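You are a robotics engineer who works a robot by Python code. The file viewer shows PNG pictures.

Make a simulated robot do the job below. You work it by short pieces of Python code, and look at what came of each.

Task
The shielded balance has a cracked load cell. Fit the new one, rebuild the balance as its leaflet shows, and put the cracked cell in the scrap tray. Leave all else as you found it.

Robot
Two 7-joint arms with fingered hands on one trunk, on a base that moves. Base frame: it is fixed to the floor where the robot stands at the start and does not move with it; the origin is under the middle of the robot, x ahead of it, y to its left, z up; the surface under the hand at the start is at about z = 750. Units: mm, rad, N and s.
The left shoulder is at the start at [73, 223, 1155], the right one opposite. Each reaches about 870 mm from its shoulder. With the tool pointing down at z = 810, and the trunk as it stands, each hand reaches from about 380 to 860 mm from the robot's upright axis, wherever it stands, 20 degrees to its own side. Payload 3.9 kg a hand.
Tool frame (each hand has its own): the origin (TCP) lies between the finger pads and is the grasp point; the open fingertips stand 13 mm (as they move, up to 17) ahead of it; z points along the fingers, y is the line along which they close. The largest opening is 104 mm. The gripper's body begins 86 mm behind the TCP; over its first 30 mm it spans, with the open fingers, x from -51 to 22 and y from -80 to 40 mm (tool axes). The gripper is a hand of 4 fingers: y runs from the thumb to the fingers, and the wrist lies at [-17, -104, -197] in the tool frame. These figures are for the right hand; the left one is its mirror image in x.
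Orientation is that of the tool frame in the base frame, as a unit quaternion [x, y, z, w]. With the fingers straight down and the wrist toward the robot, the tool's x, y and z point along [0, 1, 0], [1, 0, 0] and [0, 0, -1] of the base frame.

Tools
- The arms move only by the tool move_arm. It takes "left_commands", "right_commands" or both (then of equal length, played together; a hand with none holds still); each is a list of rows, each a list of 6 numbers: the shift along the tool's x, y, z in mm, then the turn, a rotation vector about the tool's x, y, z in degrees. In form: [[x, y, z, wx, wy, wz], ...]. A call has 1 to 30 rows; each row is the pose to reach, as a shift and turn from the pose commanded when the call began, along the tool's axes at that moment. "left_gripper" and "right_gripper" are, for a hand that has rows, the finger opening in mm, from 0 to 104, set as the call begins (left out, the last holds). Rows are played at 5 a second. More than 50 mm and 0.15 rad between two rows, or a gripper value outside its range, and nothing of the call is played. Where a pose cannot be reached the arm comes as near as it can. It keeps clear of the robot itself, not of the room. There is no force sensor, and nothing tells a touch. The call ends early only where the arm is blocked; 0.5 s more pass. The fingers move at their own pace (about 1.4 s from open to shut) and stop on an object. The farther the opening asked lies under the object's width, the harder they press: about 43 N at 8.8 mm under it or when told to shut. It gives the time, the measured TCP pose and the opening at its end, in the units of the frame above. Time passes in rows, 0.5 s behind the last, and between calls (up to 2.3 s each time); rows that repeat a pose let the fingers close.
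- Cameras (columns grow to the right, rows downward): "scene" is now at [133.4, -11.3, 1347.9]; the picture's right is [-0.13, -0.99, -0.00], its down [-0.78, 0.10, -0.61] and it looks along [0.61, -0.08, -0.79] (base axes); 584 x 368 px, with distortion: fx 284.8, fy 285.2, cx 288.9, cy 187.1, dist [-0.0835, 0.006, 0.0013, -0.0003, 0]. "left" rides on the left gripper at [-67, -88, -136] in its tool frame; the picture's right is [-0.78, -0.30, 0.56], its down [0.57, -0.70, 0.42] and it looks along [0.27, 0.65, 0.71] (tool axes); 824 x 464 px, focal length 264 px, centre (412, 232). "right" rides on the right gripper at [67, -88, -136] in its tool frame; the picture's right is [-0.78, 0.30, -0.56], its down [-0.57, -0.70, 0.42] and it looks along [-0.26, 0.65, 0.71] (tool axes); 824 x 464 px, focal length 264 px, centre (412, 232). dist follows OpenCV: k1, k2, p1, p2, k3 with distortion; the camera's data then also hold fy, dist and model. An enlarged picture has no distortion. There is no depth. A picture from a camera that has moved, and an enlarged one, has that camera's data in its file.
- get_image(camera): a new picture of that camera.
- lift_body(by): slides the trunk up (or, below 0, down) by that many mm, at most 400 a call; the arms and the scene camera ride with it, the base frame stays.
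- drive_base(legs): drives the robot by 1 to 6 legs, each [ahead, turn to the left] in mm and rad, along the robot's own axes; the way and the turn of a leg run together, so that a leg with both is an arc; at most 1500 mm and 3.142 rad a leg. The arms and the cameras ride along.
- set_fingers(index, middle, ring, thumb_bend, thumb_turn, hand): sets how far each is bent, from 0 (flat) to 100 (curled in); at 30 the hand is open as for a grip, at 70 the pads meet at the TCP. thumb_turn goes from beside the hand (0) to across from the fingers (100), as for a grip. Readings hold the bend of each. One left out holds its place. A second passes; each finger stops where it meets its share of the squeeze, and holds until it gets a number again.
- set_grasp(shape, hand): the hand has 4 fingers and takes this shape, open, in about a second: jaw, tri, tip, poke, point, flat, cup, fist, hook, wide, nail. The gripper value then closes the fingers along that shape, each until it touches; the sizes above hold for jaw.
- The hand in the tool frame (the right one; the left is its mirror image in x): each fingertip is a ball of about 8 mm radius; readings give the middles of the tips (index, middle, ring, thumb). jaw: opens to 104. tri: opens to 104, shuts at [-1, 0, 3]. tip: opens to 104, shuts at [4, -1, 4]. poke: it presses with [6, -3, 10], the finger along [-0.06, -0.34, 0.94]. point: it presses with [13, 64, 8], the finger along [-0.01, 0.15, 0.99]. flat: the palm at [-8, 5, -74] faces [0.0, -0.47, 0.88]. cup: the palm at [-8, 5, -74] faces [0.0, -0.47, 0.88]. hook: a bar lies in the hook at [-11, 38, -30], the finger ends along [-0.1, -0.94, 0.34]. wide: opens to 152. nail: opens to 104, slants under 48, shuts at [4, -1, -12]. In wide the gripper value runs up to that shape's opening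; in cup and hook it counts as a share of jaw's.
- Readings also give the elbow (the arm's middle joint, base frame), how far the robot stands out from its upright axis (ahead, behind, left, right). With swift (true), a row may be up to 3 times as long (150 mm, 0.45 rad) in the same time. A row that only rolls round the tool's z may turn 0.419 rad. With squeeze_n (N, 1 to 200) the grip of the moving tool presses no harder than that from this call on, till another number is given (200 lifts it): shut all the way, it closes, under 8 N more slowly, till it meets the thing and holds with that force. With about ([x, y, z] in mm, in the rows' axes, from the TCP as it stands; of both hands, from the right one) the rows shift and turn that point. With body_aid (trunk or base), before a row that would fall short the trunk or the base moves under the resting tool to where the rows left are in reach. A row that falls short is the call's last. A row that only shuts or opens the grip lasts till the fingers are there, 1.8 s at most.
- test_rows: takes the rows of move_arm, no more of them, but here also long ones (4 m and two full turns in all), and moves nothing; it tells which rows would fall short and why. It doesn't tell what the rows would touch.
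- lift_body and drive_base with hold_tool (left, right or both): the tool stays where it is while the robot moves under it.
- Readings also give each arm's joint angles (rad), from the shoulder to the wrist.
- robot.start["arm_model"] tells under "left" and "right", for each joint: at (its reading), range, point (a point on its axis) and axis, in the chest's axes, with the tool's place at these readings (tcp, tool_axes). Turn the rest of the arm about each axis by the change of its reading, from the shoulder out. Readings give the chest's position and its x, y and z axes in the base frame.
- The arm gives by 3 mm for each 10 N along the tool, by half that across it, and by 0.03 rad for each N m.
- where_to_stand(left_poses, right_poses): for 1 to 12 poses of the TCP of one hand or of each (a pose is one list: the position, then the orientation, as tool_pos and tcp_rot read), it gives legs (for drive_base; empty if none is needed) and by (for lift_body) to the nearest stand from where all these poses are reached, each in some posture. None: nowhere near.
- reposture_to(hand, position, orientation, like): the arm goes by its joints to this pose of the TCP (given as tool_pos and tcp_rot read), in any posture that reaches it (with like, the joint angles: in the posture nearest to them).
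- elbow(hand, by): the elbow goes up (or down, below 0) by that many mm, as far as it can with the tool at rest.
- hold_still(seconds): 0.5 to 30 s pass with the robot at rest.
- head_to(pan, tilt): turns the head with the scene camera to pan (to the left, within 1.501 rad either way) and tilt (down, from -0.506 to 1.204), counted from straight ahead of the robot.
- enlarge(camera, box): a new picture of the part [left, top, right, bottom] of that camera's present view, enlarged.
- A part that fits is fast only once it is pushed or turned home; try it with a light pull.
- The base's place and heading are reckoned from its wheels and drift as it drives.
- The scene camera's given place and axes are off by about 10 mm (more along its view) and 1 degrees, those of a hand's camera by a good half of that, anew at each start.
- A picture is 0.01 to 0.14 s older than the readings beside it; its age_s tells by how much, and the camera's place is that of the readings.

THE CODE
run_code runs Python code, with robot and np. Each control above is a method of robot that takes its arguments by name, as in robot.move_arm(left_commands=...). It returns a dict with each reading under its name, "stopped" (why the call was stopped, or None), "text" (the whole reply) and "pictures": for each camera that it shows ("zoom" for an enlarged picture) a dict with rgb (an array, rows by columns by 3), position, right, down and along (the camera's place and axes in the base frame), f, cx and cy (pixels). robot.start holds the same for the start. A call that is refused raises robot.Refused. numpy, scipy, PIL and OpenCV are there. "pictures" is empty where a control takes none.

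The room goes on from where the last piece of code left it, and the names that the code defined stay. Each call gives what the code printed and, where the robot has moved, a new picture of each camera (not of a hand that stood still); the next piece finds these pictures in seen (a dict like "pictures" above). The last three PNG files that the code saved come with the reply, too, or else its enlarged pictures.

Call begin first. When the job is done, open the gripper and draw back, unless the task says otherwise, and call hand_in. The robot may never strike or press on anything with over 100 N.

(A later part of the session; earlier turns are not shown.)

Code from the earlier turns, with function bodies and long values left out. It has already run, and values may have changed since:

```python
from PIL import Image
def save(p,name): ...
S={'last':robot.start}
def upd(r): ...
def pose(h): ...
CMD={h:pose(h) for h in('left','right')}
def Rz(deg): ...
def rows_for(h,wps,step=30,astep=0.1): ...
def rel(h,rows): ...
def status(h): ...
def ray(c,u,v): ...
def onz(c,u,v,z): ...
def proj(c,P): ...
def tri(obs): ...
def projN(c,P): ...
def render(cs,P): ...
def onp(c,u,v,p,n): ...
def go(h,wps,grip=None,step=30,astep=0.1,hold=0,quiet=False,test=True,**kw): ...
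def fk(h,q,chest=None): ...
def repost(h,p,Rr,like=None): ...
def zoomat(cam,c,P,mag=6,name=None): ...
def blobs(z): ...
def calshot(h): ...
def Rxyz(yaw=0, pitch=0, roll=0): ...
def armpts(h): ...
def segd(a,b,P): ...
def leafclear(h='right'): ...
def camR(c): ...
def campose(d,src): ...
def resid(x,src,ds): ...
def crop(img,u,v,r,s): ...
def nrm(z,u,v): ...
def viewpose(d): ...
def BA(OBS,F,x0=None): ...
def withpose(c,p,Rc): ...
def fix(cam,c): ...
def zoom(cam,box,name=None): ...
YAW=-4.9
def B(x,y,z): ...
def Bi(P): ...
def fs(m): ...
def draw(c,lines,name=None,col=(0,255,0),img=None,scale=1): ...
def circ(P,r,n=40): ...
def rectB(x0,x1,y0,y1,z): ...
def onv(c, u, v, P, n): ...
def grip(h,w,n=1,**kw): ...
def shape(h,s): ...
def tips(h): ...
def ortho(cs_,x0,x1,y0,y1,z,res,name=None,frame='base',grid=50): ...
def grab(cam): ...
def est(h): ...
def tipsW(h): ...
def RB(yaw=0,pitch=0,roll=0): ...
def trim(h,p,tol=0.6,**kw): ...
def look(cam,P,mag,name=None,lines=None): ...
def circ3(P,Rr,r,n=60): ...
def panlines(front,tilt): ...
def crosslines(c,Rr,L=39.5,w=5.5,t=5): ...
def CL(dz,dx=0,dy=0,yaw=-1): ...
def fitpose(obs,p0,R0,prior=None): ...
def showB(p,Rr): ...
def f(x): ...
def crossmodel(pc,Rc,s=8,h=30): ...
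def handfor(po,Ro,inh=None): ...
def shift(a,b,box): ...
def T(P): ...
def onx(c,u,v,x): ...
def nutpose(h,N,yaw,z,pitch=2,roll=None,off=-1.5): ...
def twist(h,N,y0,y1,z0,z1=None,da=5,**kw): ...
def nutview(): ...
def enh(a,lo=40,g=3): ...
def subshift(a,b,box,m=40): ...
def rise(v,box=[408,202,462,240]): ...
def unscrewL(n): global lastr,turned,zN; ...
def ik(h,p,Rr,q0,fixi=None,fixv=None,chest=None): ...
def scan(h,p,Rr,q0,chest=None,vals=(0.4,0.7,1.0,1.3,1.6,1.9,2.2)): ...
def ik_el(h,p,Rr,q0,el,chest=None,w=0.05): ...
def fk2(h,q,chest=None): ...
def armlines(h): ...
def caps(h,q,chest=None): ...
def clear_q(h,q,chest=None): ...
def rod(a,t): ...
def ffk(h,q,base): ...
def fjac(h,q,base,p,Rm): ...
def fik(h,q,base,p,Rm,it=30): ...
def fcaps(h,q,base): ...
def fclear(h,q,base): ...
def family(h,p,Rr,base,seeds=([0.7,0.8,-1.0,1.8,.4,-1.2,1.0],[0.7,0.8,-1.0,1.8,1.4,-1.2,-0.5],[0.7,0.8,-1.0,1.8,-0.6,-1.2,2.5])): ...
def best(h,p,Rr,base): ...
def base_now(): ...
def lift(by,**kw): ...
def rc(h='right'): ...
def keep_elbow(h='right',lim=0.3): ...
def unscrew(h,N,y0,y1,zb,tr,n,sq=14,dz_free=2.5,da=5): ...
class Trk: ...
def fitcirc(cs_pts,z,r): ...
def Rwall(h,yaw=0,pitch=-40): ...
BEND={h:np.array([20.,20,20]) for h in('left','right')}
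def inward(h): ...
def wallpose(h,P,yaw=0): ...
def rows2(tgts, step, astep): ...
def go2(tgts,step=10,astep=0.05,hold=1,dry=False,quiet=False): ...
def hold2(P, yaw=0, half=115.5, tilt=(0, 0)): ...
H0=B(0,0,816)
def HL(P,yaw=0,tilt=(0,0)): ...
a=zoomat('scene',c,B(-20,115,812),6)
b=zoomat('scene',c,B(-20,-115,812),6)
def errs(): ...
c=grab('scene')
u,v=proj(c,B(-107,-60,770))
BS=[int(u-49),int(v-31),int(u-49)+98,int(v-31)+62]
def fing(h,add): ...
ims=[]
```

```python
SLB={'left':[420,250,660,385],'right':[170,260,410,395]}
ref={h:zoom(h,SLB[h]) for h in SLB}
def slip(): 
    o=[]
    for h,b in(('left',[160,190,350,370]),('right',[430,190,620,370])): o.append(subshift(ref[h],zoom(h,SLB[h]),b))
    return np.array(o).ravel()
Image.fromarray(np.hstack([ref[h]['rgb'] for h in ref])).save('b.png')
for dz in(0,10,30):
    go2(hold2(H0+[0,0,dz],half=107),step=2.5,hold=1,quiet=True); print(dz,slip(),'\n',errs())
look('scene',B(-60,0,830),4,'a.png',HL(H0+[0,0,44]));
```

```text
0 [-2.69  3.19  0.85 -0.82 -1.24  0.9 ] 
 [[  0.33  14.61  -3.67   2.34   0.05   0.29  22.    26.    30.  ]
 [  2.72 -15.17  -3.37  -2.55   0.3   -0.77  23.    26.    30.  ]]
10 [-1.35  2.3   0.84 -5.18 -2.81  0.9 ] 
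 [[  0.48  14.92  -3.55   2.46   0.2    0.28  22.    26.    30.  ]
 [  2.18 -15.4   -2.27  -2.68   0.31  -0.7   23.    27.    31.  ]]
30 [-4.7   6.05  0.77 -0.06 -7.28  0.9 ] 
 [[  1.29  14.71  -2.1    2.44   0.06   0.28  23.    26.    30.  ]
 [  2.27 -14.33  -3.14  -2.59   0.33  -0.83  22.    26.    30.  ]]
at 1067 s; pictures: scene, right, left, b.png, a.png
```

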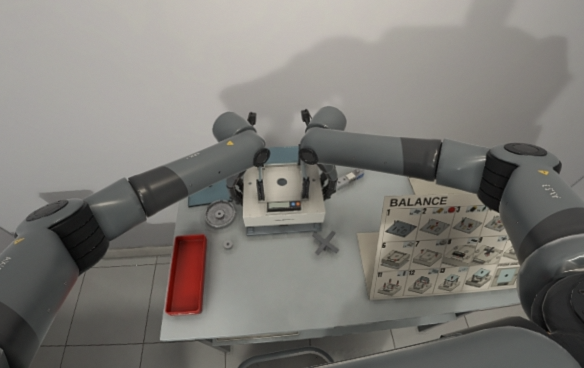

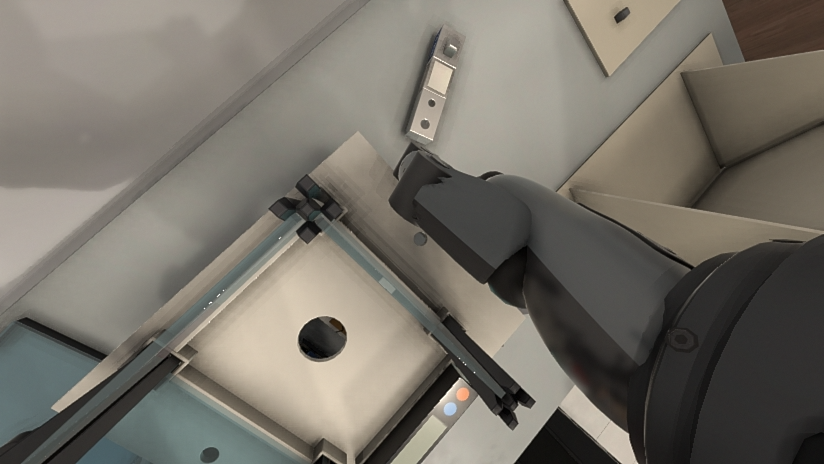

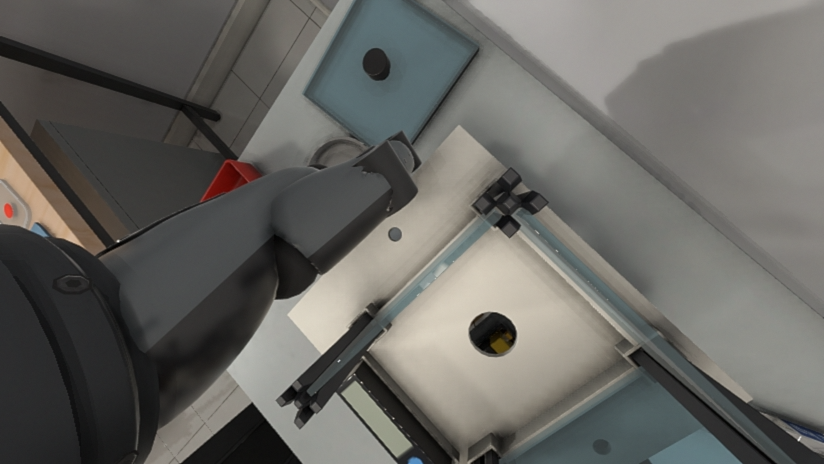

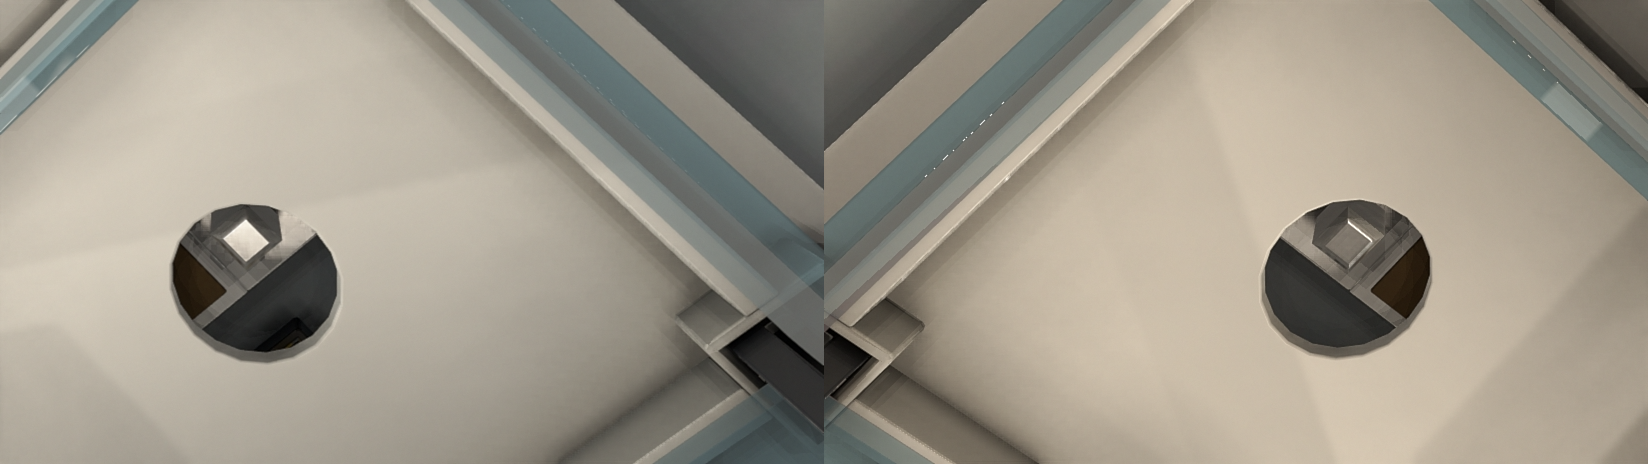

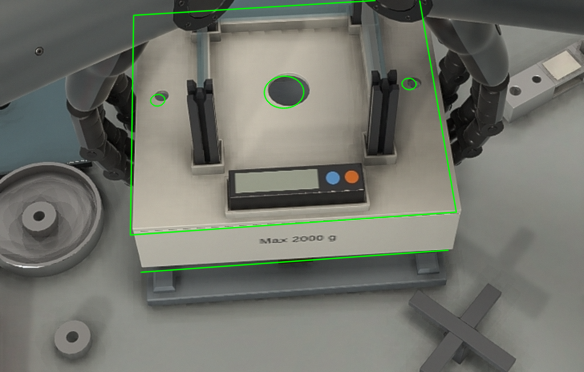

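```python
go2(hold2(H0+[0,0,70],half=107),step=4,hold=1,quiet=True); print(slip(),rc())
A_=H0+[0,0,70]; B_=np.array([368,20,886.])
for t in(0.25,0.5,0.75,1):
    go2(hold2(A_+(B_-A_)*t,half=107),step=7,hold=0,quiet=True); print(t,slip(),rc(),S['right_joint angles'],S['left_joint angles'])
print(errs())
```

```text
[-4.83  6.35  0.77  1.58 -2.37  0.85] 104
0.25 [-10.03   8.9    0.78   2.18  -4.42   0.86] 101 [0.883, 0.922, -1.253, 1.869, 1.159, -1.347, 2.625] [0.874, 0.611, -1.166, 1.684, 1.047, -1.484, 2.494]
0.5 [-14.81   9.92   0.81   2.68  -9.97   0.9 ] 90 [0.829, 0.951, -1.292, 2.058, 1.068, -1.367, 2.78] [0.759, 0.742, -1.169, 1.934, 0.979, -1.503, 2.585]
0.75 [-7.35  2.91  0.83  4.03 -8.6   0.89] 101 [0.784, 0.953, -1.344, 2.215, 0.965, -1.401, 2.934] [0.654, 0.881, -1.194, 2.157, 0.915, -1.492, 2.662]
1 [-8.33  2.22  0.82  6.65 -8.43  0.82] 129 [0.555, 0.855, -1.262, 2.323, 0.77, -1.574, 2.988] [0.539, 1.005, -1.22, 2.344, 0.815, -1.484, 2.723]
[[ -0.37  14.12  -3.11   2.74  -0.11   0.18  22.    26.    30.  ]
 [  0.86 -12.7   -2.76  -2.9    0.41  -0.59  22.    26.    30.  ]]
at 1081 s; pictures: scene, right, left, 1811_zoom.png, 1814_zoom.png, 1815_zoom.png
```

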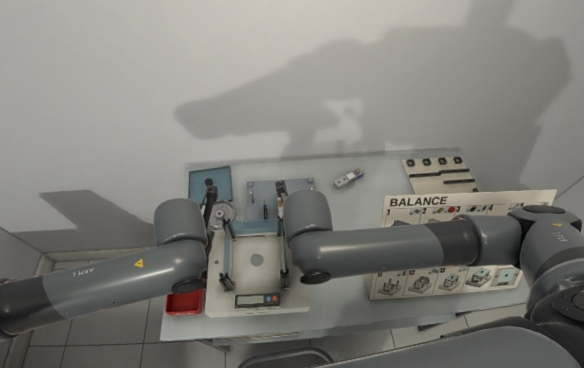

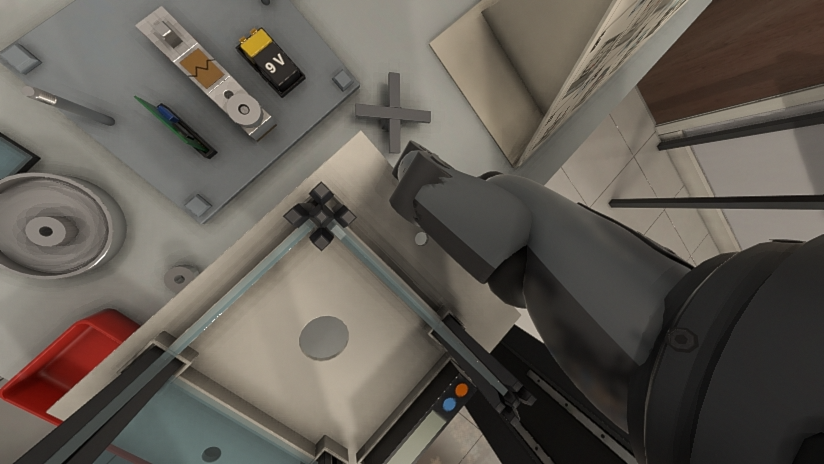

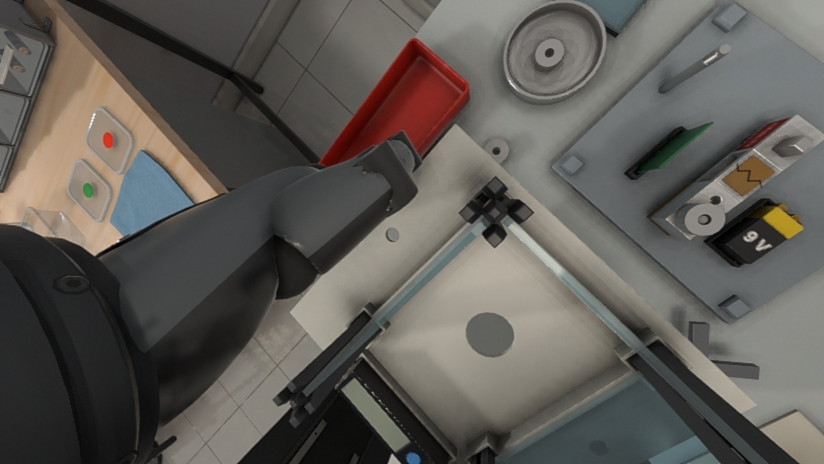

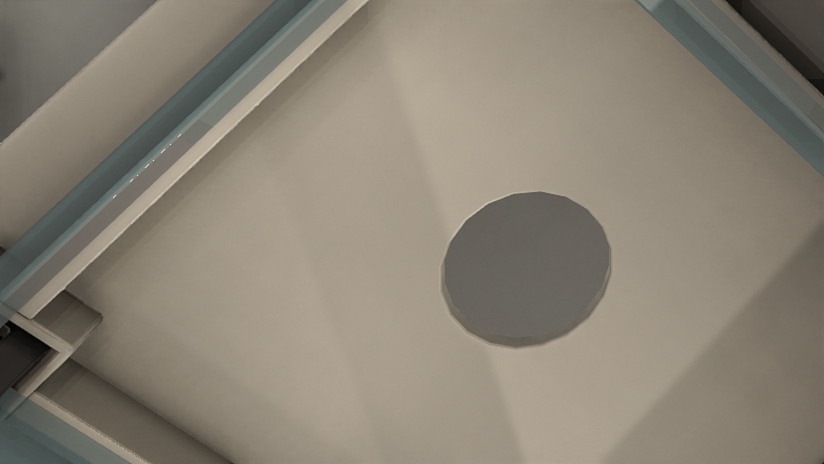

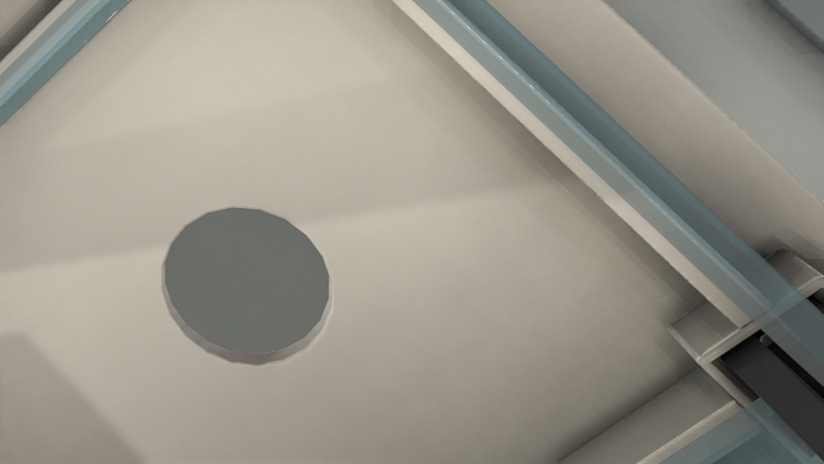

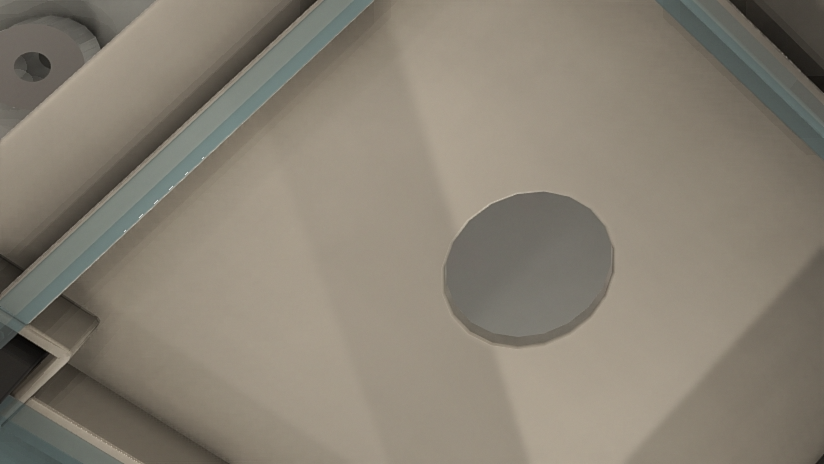

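```python
go2(hold2([368,20,805.],half=107),step=7,hold=1,quiet=True); print(slip(),rc(),'\n',errs())
look('scene',[300,20,780],2.5,'a.png',HL([369,20,819]))
for z in(795,791,788.5):
    go2(hold2([368,20,z],half=107),step=2,hold=1,quiet=True); print(z,slip(),'\n',errs())
look('scene',[300,20,780],2.5,'b.png',HL([369,20,804]));
```

```text
[-7.82  1.7   0.8   4.63 -6.89  0.89] 118 
 [[  0.78  14.65  -2.21   2.58  -0.04   0.21  22.    26.    30.  ]
 [  1.37 -13.99  -2.14  -2.76   0.38  -0.52  23.    26.    30.  ]]
795 [-9.11  3.14  0.79  6.49 -8.92  0.89] 
 [[  1.47  13.94  -3.08   2.62  -0.17   0.19  22.    26.    30.  ]
 [  1.13 -14.01  -3.33  -2.73   0.38  -0.52  22.    26.    29.  ]]
791 [-14.7    9.5    0.79  -0.38  -9.95   0.89] 
 [[  1.49  15.38  -3.06   2.57  -0.08   0.11  22.    26.    30.  ]
 [  1.88 -13.38  -2.25  -2.69   0.23  -0.54  23.    26.    30.  ]]
788.5 [-9.23  4.49  0.8   2.22 -9.5   0.9 ] 
 [[  0.68  15.32  -2.59   2.65  -0.07   0.13  22.    26.    30.  ]
 [  1.25 -13.4   -3.44  -2.83   0.28  -0.52  22.    26.    29.  ]]
at 1089 s; pictures: scene, right, left, a.png, b.png
```

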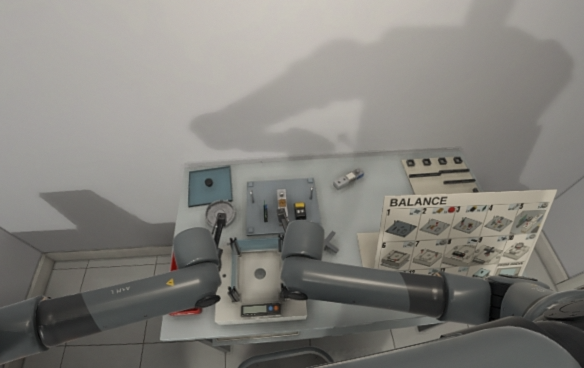

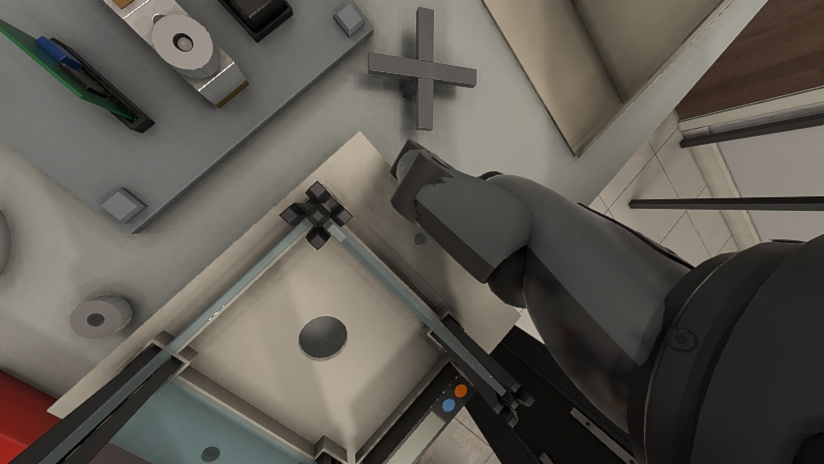

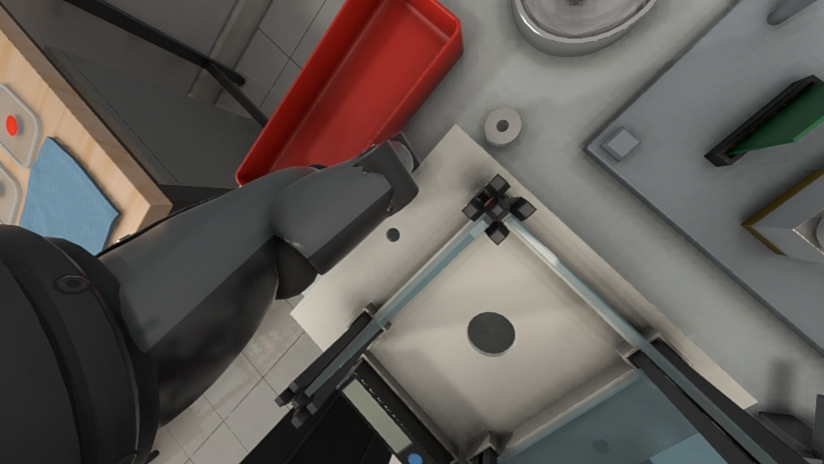

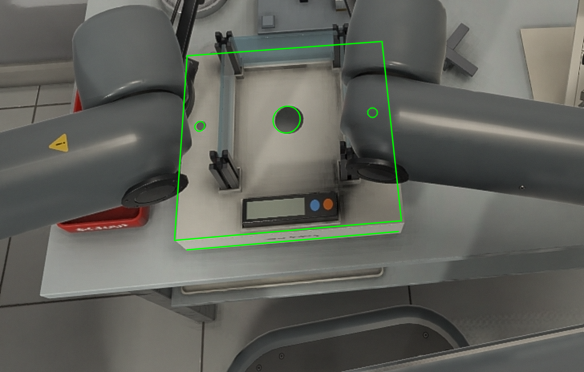

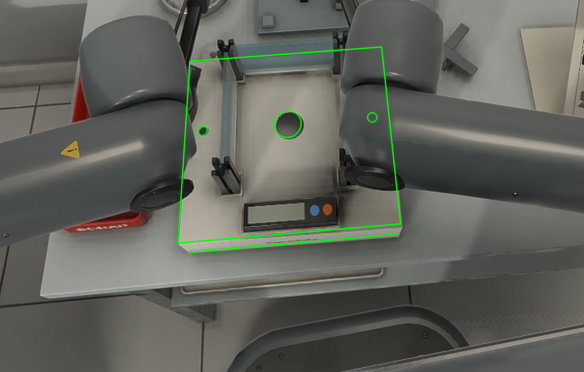

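```python
for z in(786.5,784.5):
    go2(hold2([368,20,z],half=107),step=2,hold=1,quiet=True); print(z,slip(),'\n',errs())
```

```text
786.5 [-9.17  4.74  0.81 -0.78 -8.78  0.9 ] 
 [[  1.54  14.94  -3.55   2.67   0.02   0.07  22.    26.    30.  ]
 [  1.28 -13.29  -1.81  -2.93   0.39  -0.43  23.    26.    30.  ]]
784.5 [-7.63  5.97  0.82 -3.39 -6.06  0.91] 
 [[  0.56  15.73  -4.24   2.82   0.04   0.12  22.    26.    30.  ]
 [  1.7  -13.95  -1.36  -3.15   0.18  -0.37  23.    27.    30.  ]]
at 1091 s; pictures: scene, left, 1851_zoom.png, 1856_zoom.png, 1857_zoom.png
```

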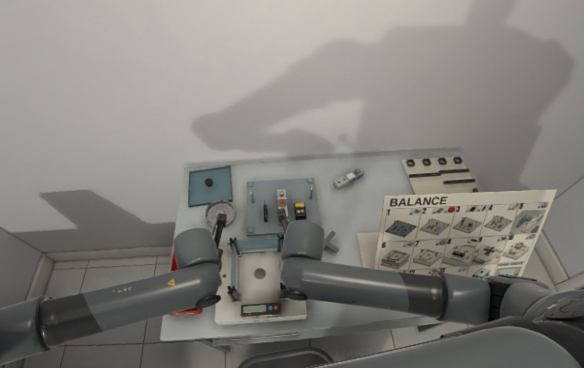

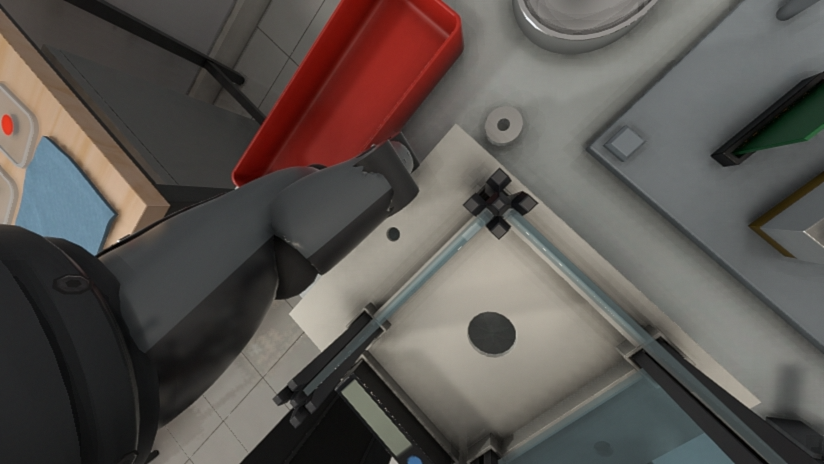

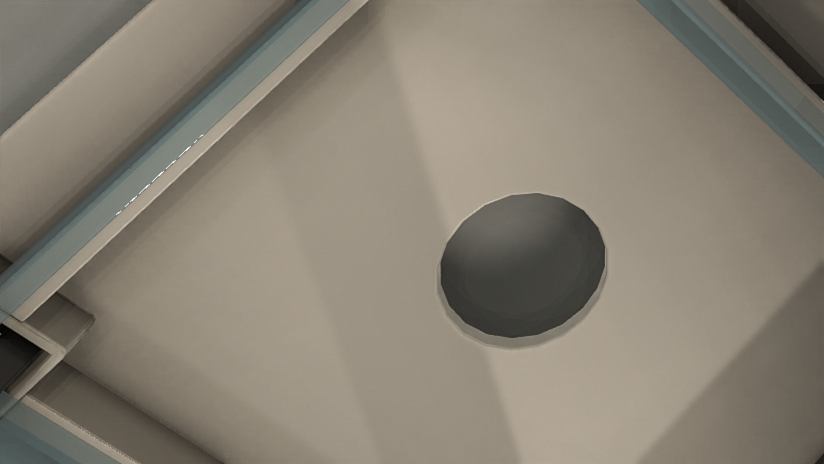

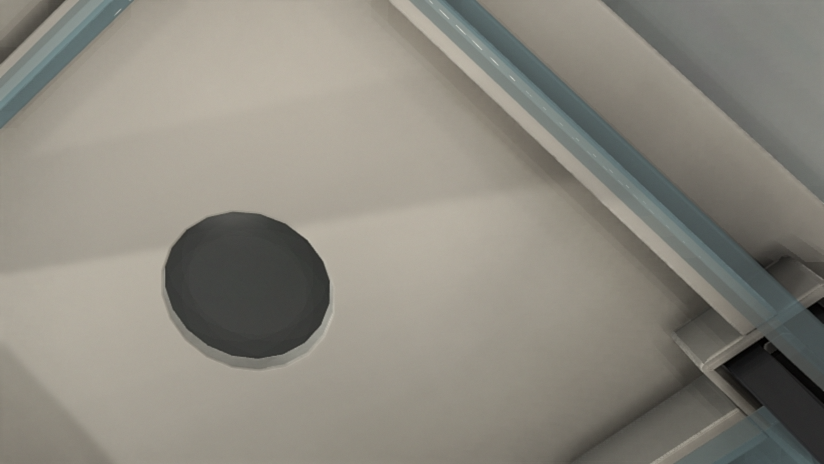

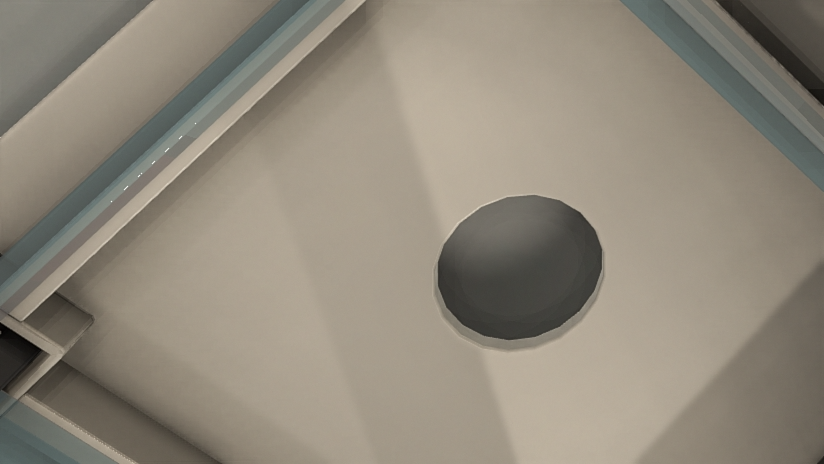

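```python
go2(hold2([368,20,787],half=122),step=2,hold=1,quiet=True); print(errs())
go2(hold2([368,20,789],half=132),step=2,hold=1,quiet=True); print(errs())
go2(hold2([368,20,840],half=134),step=8,hold=0,quiet=True)
go2(hold2([400,10,960],half=150),step=15,hold=2)
vl=look('left',B(-30,0,785),2.2,'a.png');vr=look('right',B(-30,0,785),2.2,'b.png')
```

```text
[[-0.04  7.28 -2.    1.12 -0.03 -0.2  27.   31.   35.  ]
 [-0.47 -5.69 -1.55 -1.32  0.21 -0.37 26.   29.   31.  ]]
[[ 0.03  2.31 -1.09  0.16 -0.21 -0.23 28.   34.   36.  ]
 [-0.94 -3.41  0.05 -0.52  0.23 -0.05 30.   32.   31.  ]]
left pos [388.1 102.5 984.2] err [-0.04  2.22 -0.23] aerr [ 0.1 -0.2 -0.4] w 50.6 q [0.642, 1.157, -1.028, 2.426, 1.117, -1.496, 2.644] t 1099.2
right pos [374.8 -80.2 984.8] err [ 1.77 -2.26  0.12] aerr [-0.5  0.2  0.2] w 50.9 q [0.307, 0.808, -0.777, 2.431, 0.853, -1.841, 2.728] t 1099.2
leaflet 94
at 1099 s; pictures: scene, right, left, a.png, b.png
```

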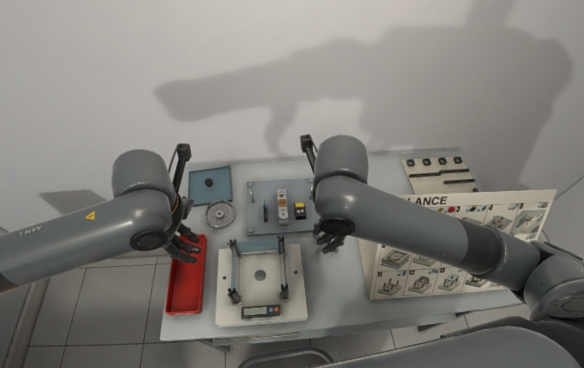

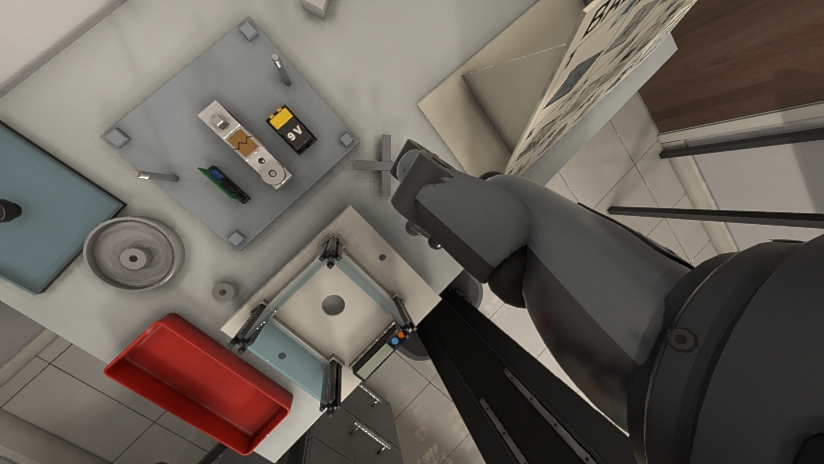

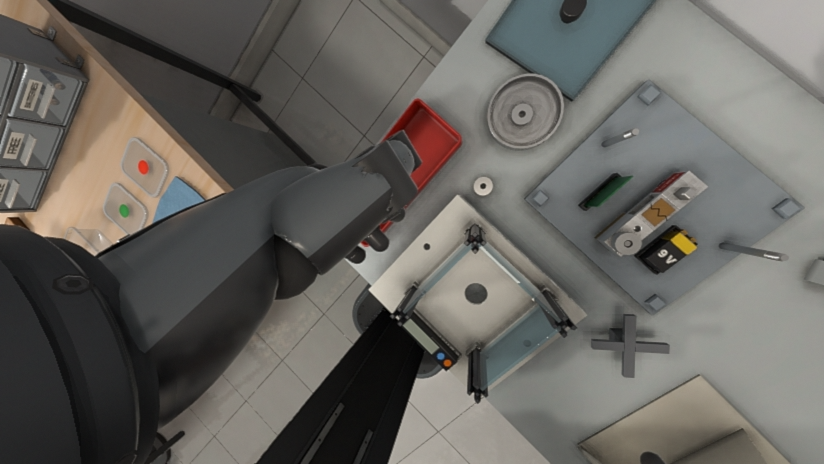

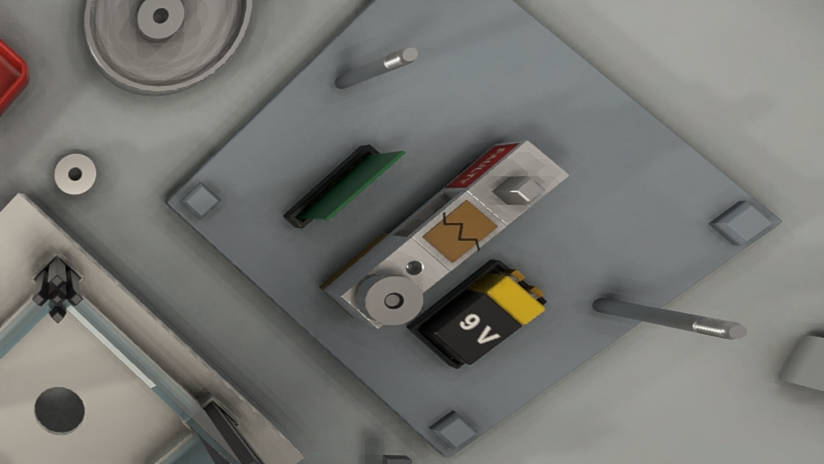

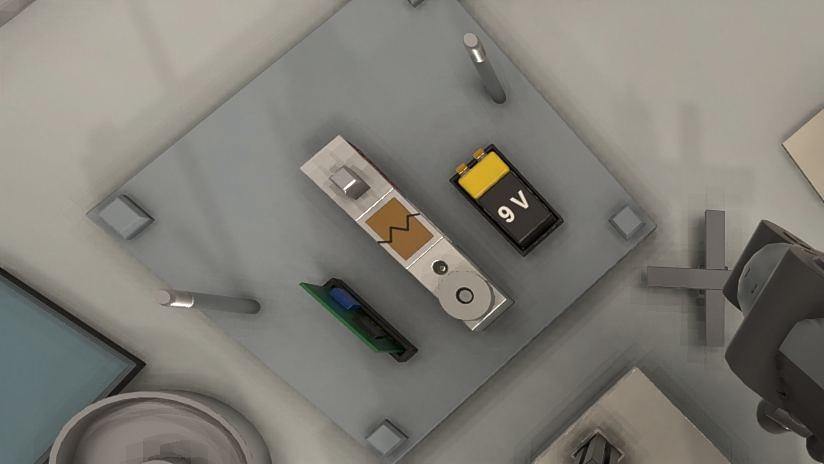

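```python
M={}
for n,a,b in [('nut',(394,300),(465,296)),('pin',(415,268),(440,267)),('peg',(520,191),(343,179)),('cBL',(527,141),(301,167)),('cBR',(569,176),(339,135)),('cFL',(341,296),(474,332)),('cFR',(378,328),(511,299)),('studL',(409,55),(163,298)),('studR',(737,331),(470,39)),('brdB',(405,152),(299,283)),('brdF',(327,221),(378,352)),('batBR',(546,308),(493,150)),('batBL',(508,274),(457,178)),('batFL',(443,337),(520,246)),('pFL',(166,203),(392,470)),('pFR',(446,457),(657,228)),('pBR',(781,222),(426,-30)),('crossTip',(397,458),(648,276))]:
    M[n],e=tri([(vl,*a),(vr,*b)]); print(n,Bi(M[n]),e)
look('left',B(-60,0,790),6,'a.png');look('right',B(-60,0,790),6,'b.png');look('scene',B(-40,0,785),6,'c.png');
```

```text
nut [-76.94   2.15 808.07] [1.19 1.19]
pin [-55.68   1.78 794.87] [1.55 1.55]
peg [ -1.87   2.76 804.86] [2.84 2.84]
cBL [ 19.77  14.24 793.72] [1.75 1.75]
cBR [ 19.15 -10.52 795.3 ] [1.81 1.81]
cFL [-90.02  14.51 793.71] [0.8 0.8]
cFR [-89.17 -12.37 790.  ] [0.59 0.59]
studL [ -2.11  91.5  830.05] [1.24 1.24]
studR [ -1.07 -87.7  829.27] [1.87 1.87]
brdB [-23.62  53.62 808.17] [1.53 1.53]
brdF [-69.75  53.34 807.56] [1.41 1.41]
batBR [-24.63 -63.41 778.95] [1.68 1.68]
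batBL [-23.89 -38.07 778.9 ] [1.98 1.98]
batFL [-71.55 -36.78 790.01] [0.31 0.31]
pFL [-111.47  111.01  763.14] [0.8 0.8]
pFR [-111.01 -106.81  762.19] [1.28 1.28]
pBR [  72.12 -105.76  764.3 ] [2.21 2.21]
crossTip [-130.27  -79.78  779.42] [1.79 1.79]
at 1099 s; pictures: a.png, b.png, c.png
```

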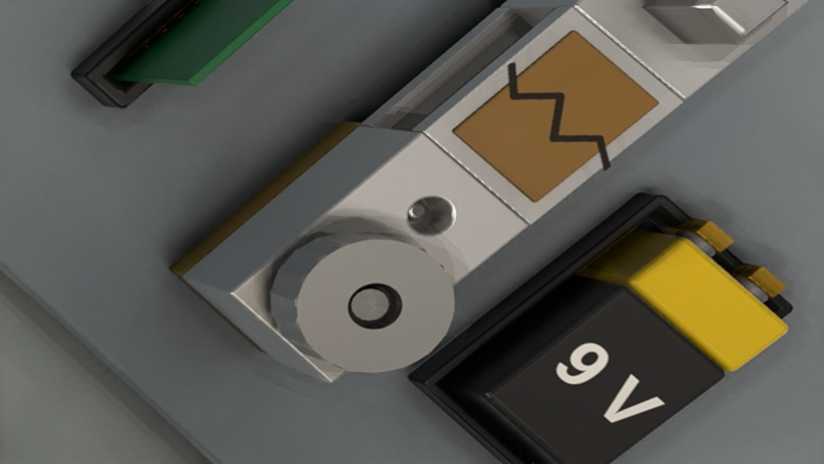

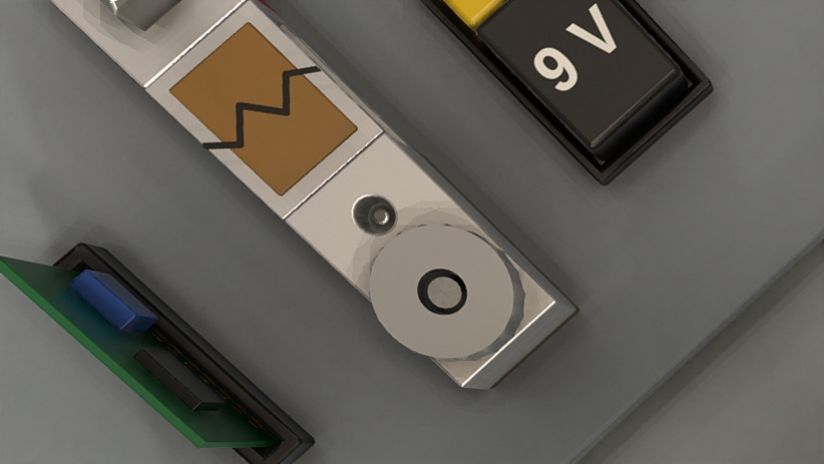

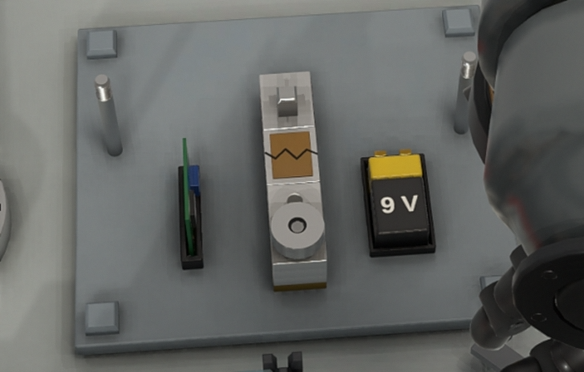

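```python
print(S['robot x, y, heading'])
shape('left','tri'); shape('right','tri'); grip('right',60); grip('left',36)
go('right',[(np.array([520,-170,1060.]),RB(-40,-20)),(np.array([600,-270,1040.]),RB(20,0)),(np.array([610,-270,1000.]),Rxyz(55,5))],hold=1); print(rc())
NCN=B(-77.5,0.8,0)
def np0(N,yaw,z,off=-2.0): return nutpose('left',N,yaw,z,pitch=1,roll=0,off=off)
go('left',[(np.array([500,60,1000.]),RB(10,-20)),np0(NCN,-40,950)],hold=0)
go('left',[np0(NCN,-90,900),np0(NCN,-90,845)],step=15,hold=2)
Ln=[circ(B(-77.5,0.8,807),12.7),circ(B(-77.5,0.8,807),4)]
na=look('left',B(-77.5,0,805),5,'a.png',Ln);nb=look('right',B(-77.5,0,805),6,'b.png',Ln)
```

```text
[-1.5, -4.3, -0.002]
right pos [ 610.2 -268.3  999.2] err [ 0.2  1.7 -0.8] aerr [0.  0.2 0.2] w 59.9 q [0.705, 1.23, -0.826, 1.66, 1.763, -0.812, -0.625] t 1110.8
120
left pos [522.5 -63.6 948.3] err [ 0.96  1.4  -1.7 ] aerr [ 0.3 -0.2 -0.4] w 34.1 q [1.042, 0.698, -1.471, 1.857, 0.588, -0.815, 0.901] t 1115.9
left pos [519.2 -62.9 844.6] err [-0.75  2.68 -0.4 ] aerr [-0.  -0.2  0.1] w 34.1 q [1.138, 0.492, -1.56, 1.358, 1.824, -0.602, -0.859] t 1118.9
at 1119 s; pictures: scene, right, left, a.png, b.png
```

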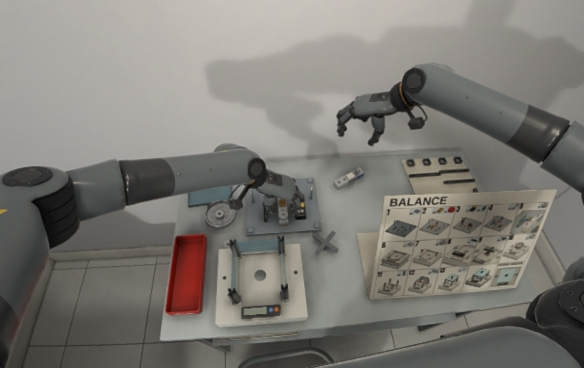

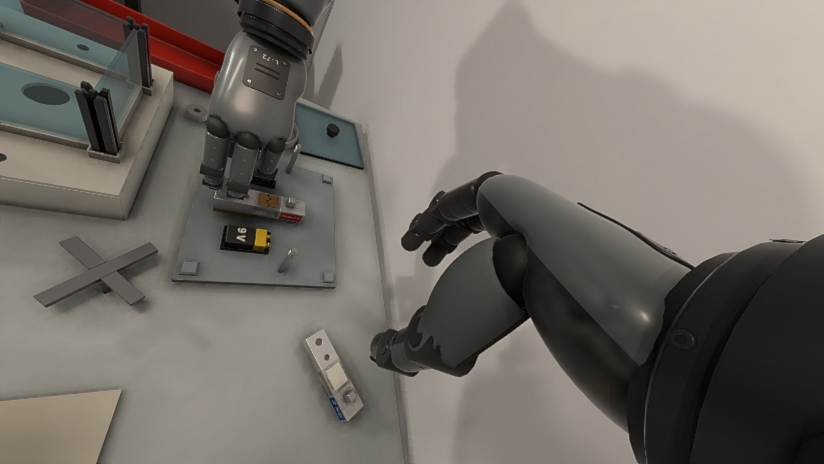

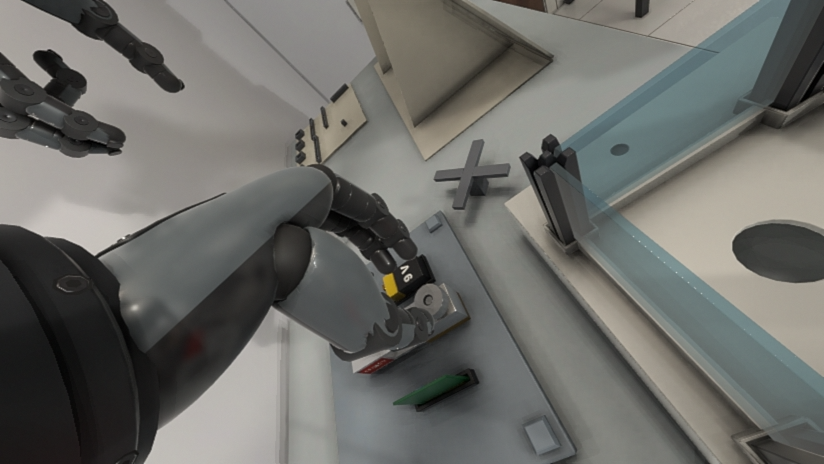

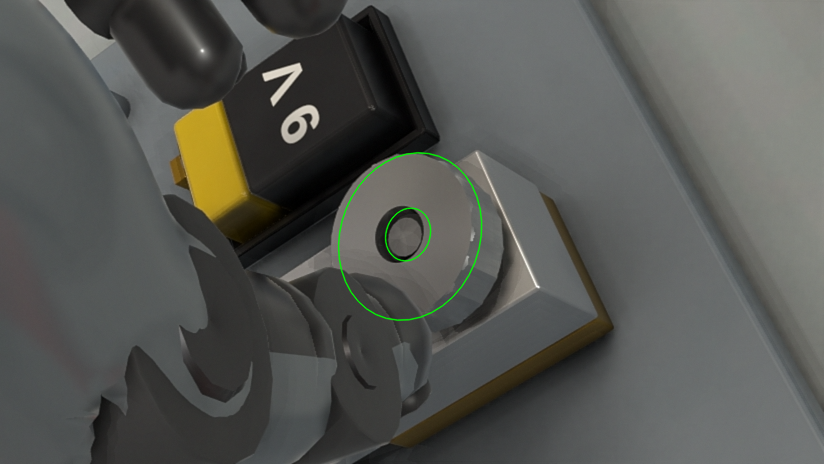

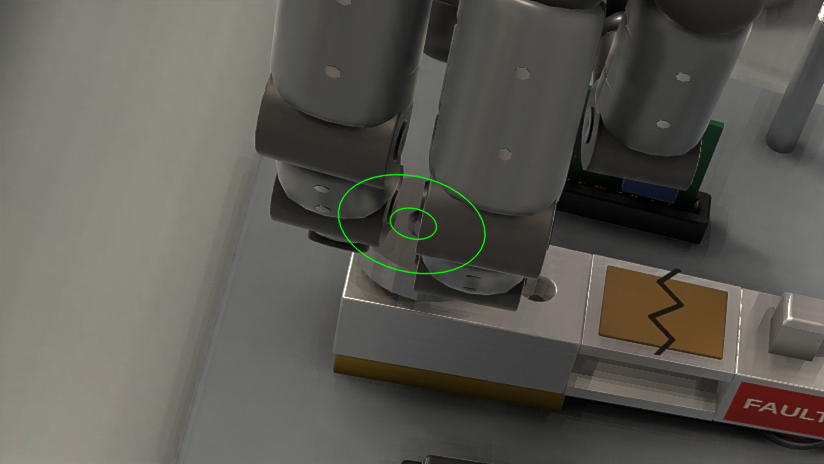

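```python
print(Bi(onz(na,400,234,807)))
NCN=B(-76.7,1.0,0)
_nutpose=nutpose
def nutpose(h,N,yaw,z,pitch=None,roll=None,off=None):
    if N is NCN: return _nutpose(h,N,yaw,z,1,0,-2.0)
    return _nutpose(h,N,yaw,z,2 if pitch is None else pitch,roll,-1.5 if off is None else off)
go('left',[nutpose('left',NCN,-85,820)],step=8,hold=1)
go('left',[nutpose('left',NCN,-85,809)],step=3,hold=2); print(Bi(tipsW('left')))
look('left',B(-77.5,0,805),4,'a.png')
grip('left',0,squeeze_n=20); tips('left')
twist('left',NCN,-85,-40,809,hold=1); status('left'); tips('left')
twist('left',NCN,-40,5,809,hold=1); status('left'); tips('left')
c=grab('right');u,v=proj(c,B(-70,0,795));BXR=[int(u-69),int(v-39),int(u-69)+138,int(v-39)+78]
w0=zoom('right',BXR,'b.png')
```

```text
[-76.29   0.05 807.  ]
left pos [520.5 -64.7 820.8] err [-0.44  0.76  0.8 ] aerr [ 0.1  0.  -0.1] w 34.1 q [1.112, 0.454, -1.592, 1.309, 1.773, -0.527, -0.773] t 1120.1
left pos [521.  -66.1 809.4] err [ 0.06 -0.64  0.4 ] aerr [ 0.1  0.  -0.1] w 34.1 q [1.084, 0.426, -1.578, 1.258, 1.78, -0.534, -0.817] t 1121.3
[[-83.75 -27.59 805.46]
 [-64.5  -26.26 805.38]
 [-48.08   9.15 863.93]
 [-79.16  24.8  805.78]]
left tri w 16.8 bend [65.0, 65.0, 100.0, 62.0, 100.0] tips [[-7.9, 14.6, 4.0], [11.0, 15.8, 2.6], [29.6, -5.5, -63.4], [0.1, -18.6, 2.5]]
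left pos [522.3 -65.7 808.2] err [-0.05 -0.83 -0.8 ] aerr [ 0.1 -0.3 -0.1] w 16.0 q [0.733, 0.461, -1.414, 1.454, 0.36, -0.63, 0.771] t 1125.8
left tri w 16.0 bend [65.0, 66.0, 100.0, 61.0, 100.0] tips [[-8.3, 13.6, 4.2], [10.9, 13.9, 3.0], [29.5, -5.3, -64.9], [0.1, -18.6, 2.5]]
left pos [523.6 -64.9 807.9] err [ 0.67 -1.45 -1.1 ] aerr [-0.2 -0.2 -0.3] w 15.2 q [0.534, 0.213, -1.239, 1.34, -0.103, -1.148, 1.438] t 1127.9
left tri w 15.2 bend [65.0, 65.0, 100.0, 62.0, 100.0] tips [[-8.3, 13.6, 4.2], [10.9, 13.9, 3.0], [29.5, -5.3, -64.9], [0.9, -18.2, 3.3]]
at 1128 s; pictures: scene, left, a.png, b.png
```

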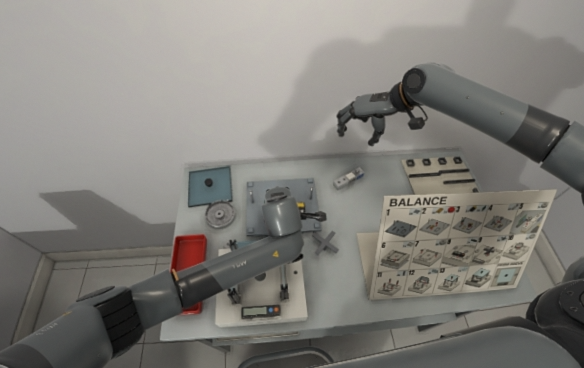

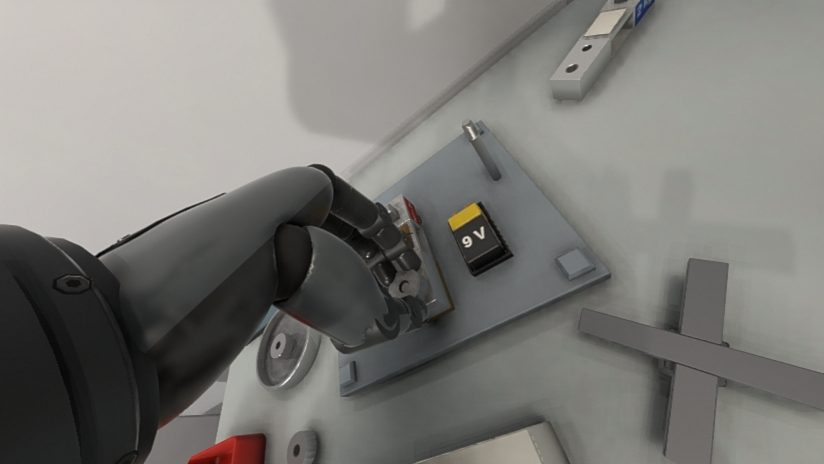

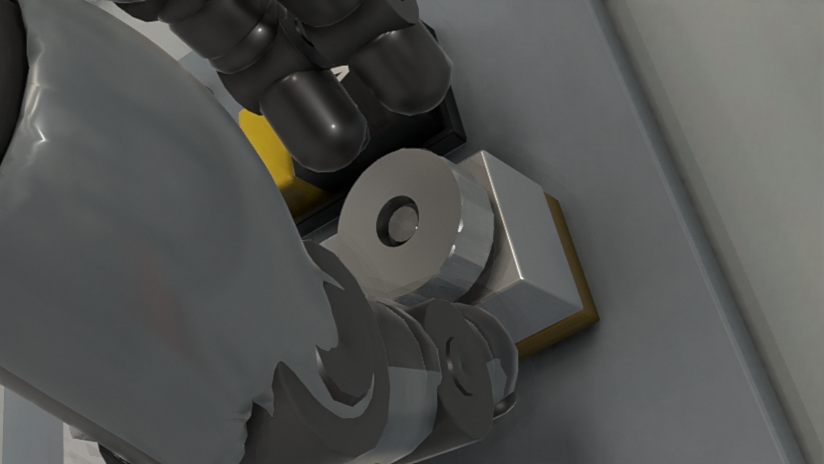

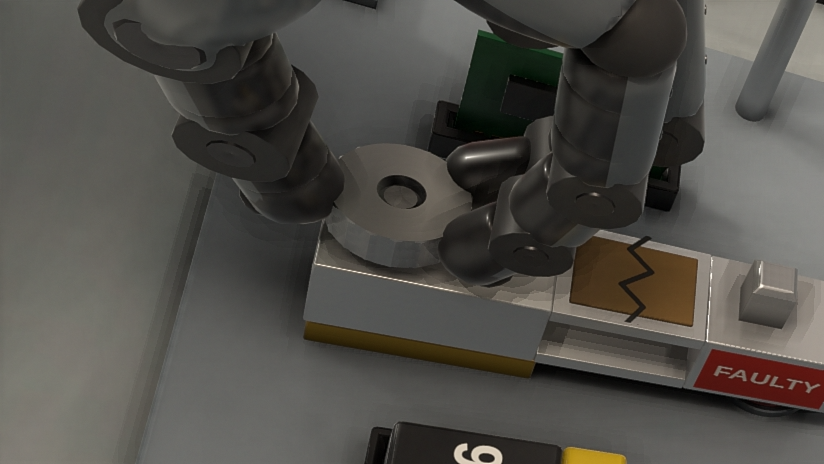

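```python
trC=Trk('right',BXR,w0,B(-77,-8,803),[368,218,436,262],[640,300,815,420],0.3)
U=dict(turned=90,last=0.3,z=809)
grip('left',34); twist('left',NCN,5,-85,809,hold=1,da=7)
fr=unscrew('left',NCN,-85,5,809,trC,22,da=6); print(fr); save(trC.v,'a.png'); tips('left')
```

```text
180 (0.34, 0.93) 115 | 270 (0.5, 0.91) 113 | 360 (0.66, 0.89) 115 | 450 (1.14, 0.92) 114 | 540 (1.3, 0.89) 113 | 630 (1.78, 0.94) 112 | 720 (1.94, 0.9) 116 | 810 (2.1, 0.88) 113 | 900 (2.58, 0.91) 112 | 990 (2.9, 0.91) 114 | 1080 (2.82, 0.85) 114 | 1170 (3.62, 0.94) 113 | 1260 (4.1, 0.85) 113 | 1350 (4.26, 0.94) 113 | 1440 (4.5, 0.86) 113 | free? {'turned': 1530, 'last': 4.5, 'z': 811.0} (9.22, 0.87)
True
left tri w 18.4 bend [65.0, 66.0, 100.0, 61.0, 100.0] tips [[-7.4, 15.1, 2.8], [11.4, 14.2, 4.0], [30.8, -5.1, -64.1], [0.7, -19.1, 1.7]]
at 1282 s; pictures: scene, left, a.png
```

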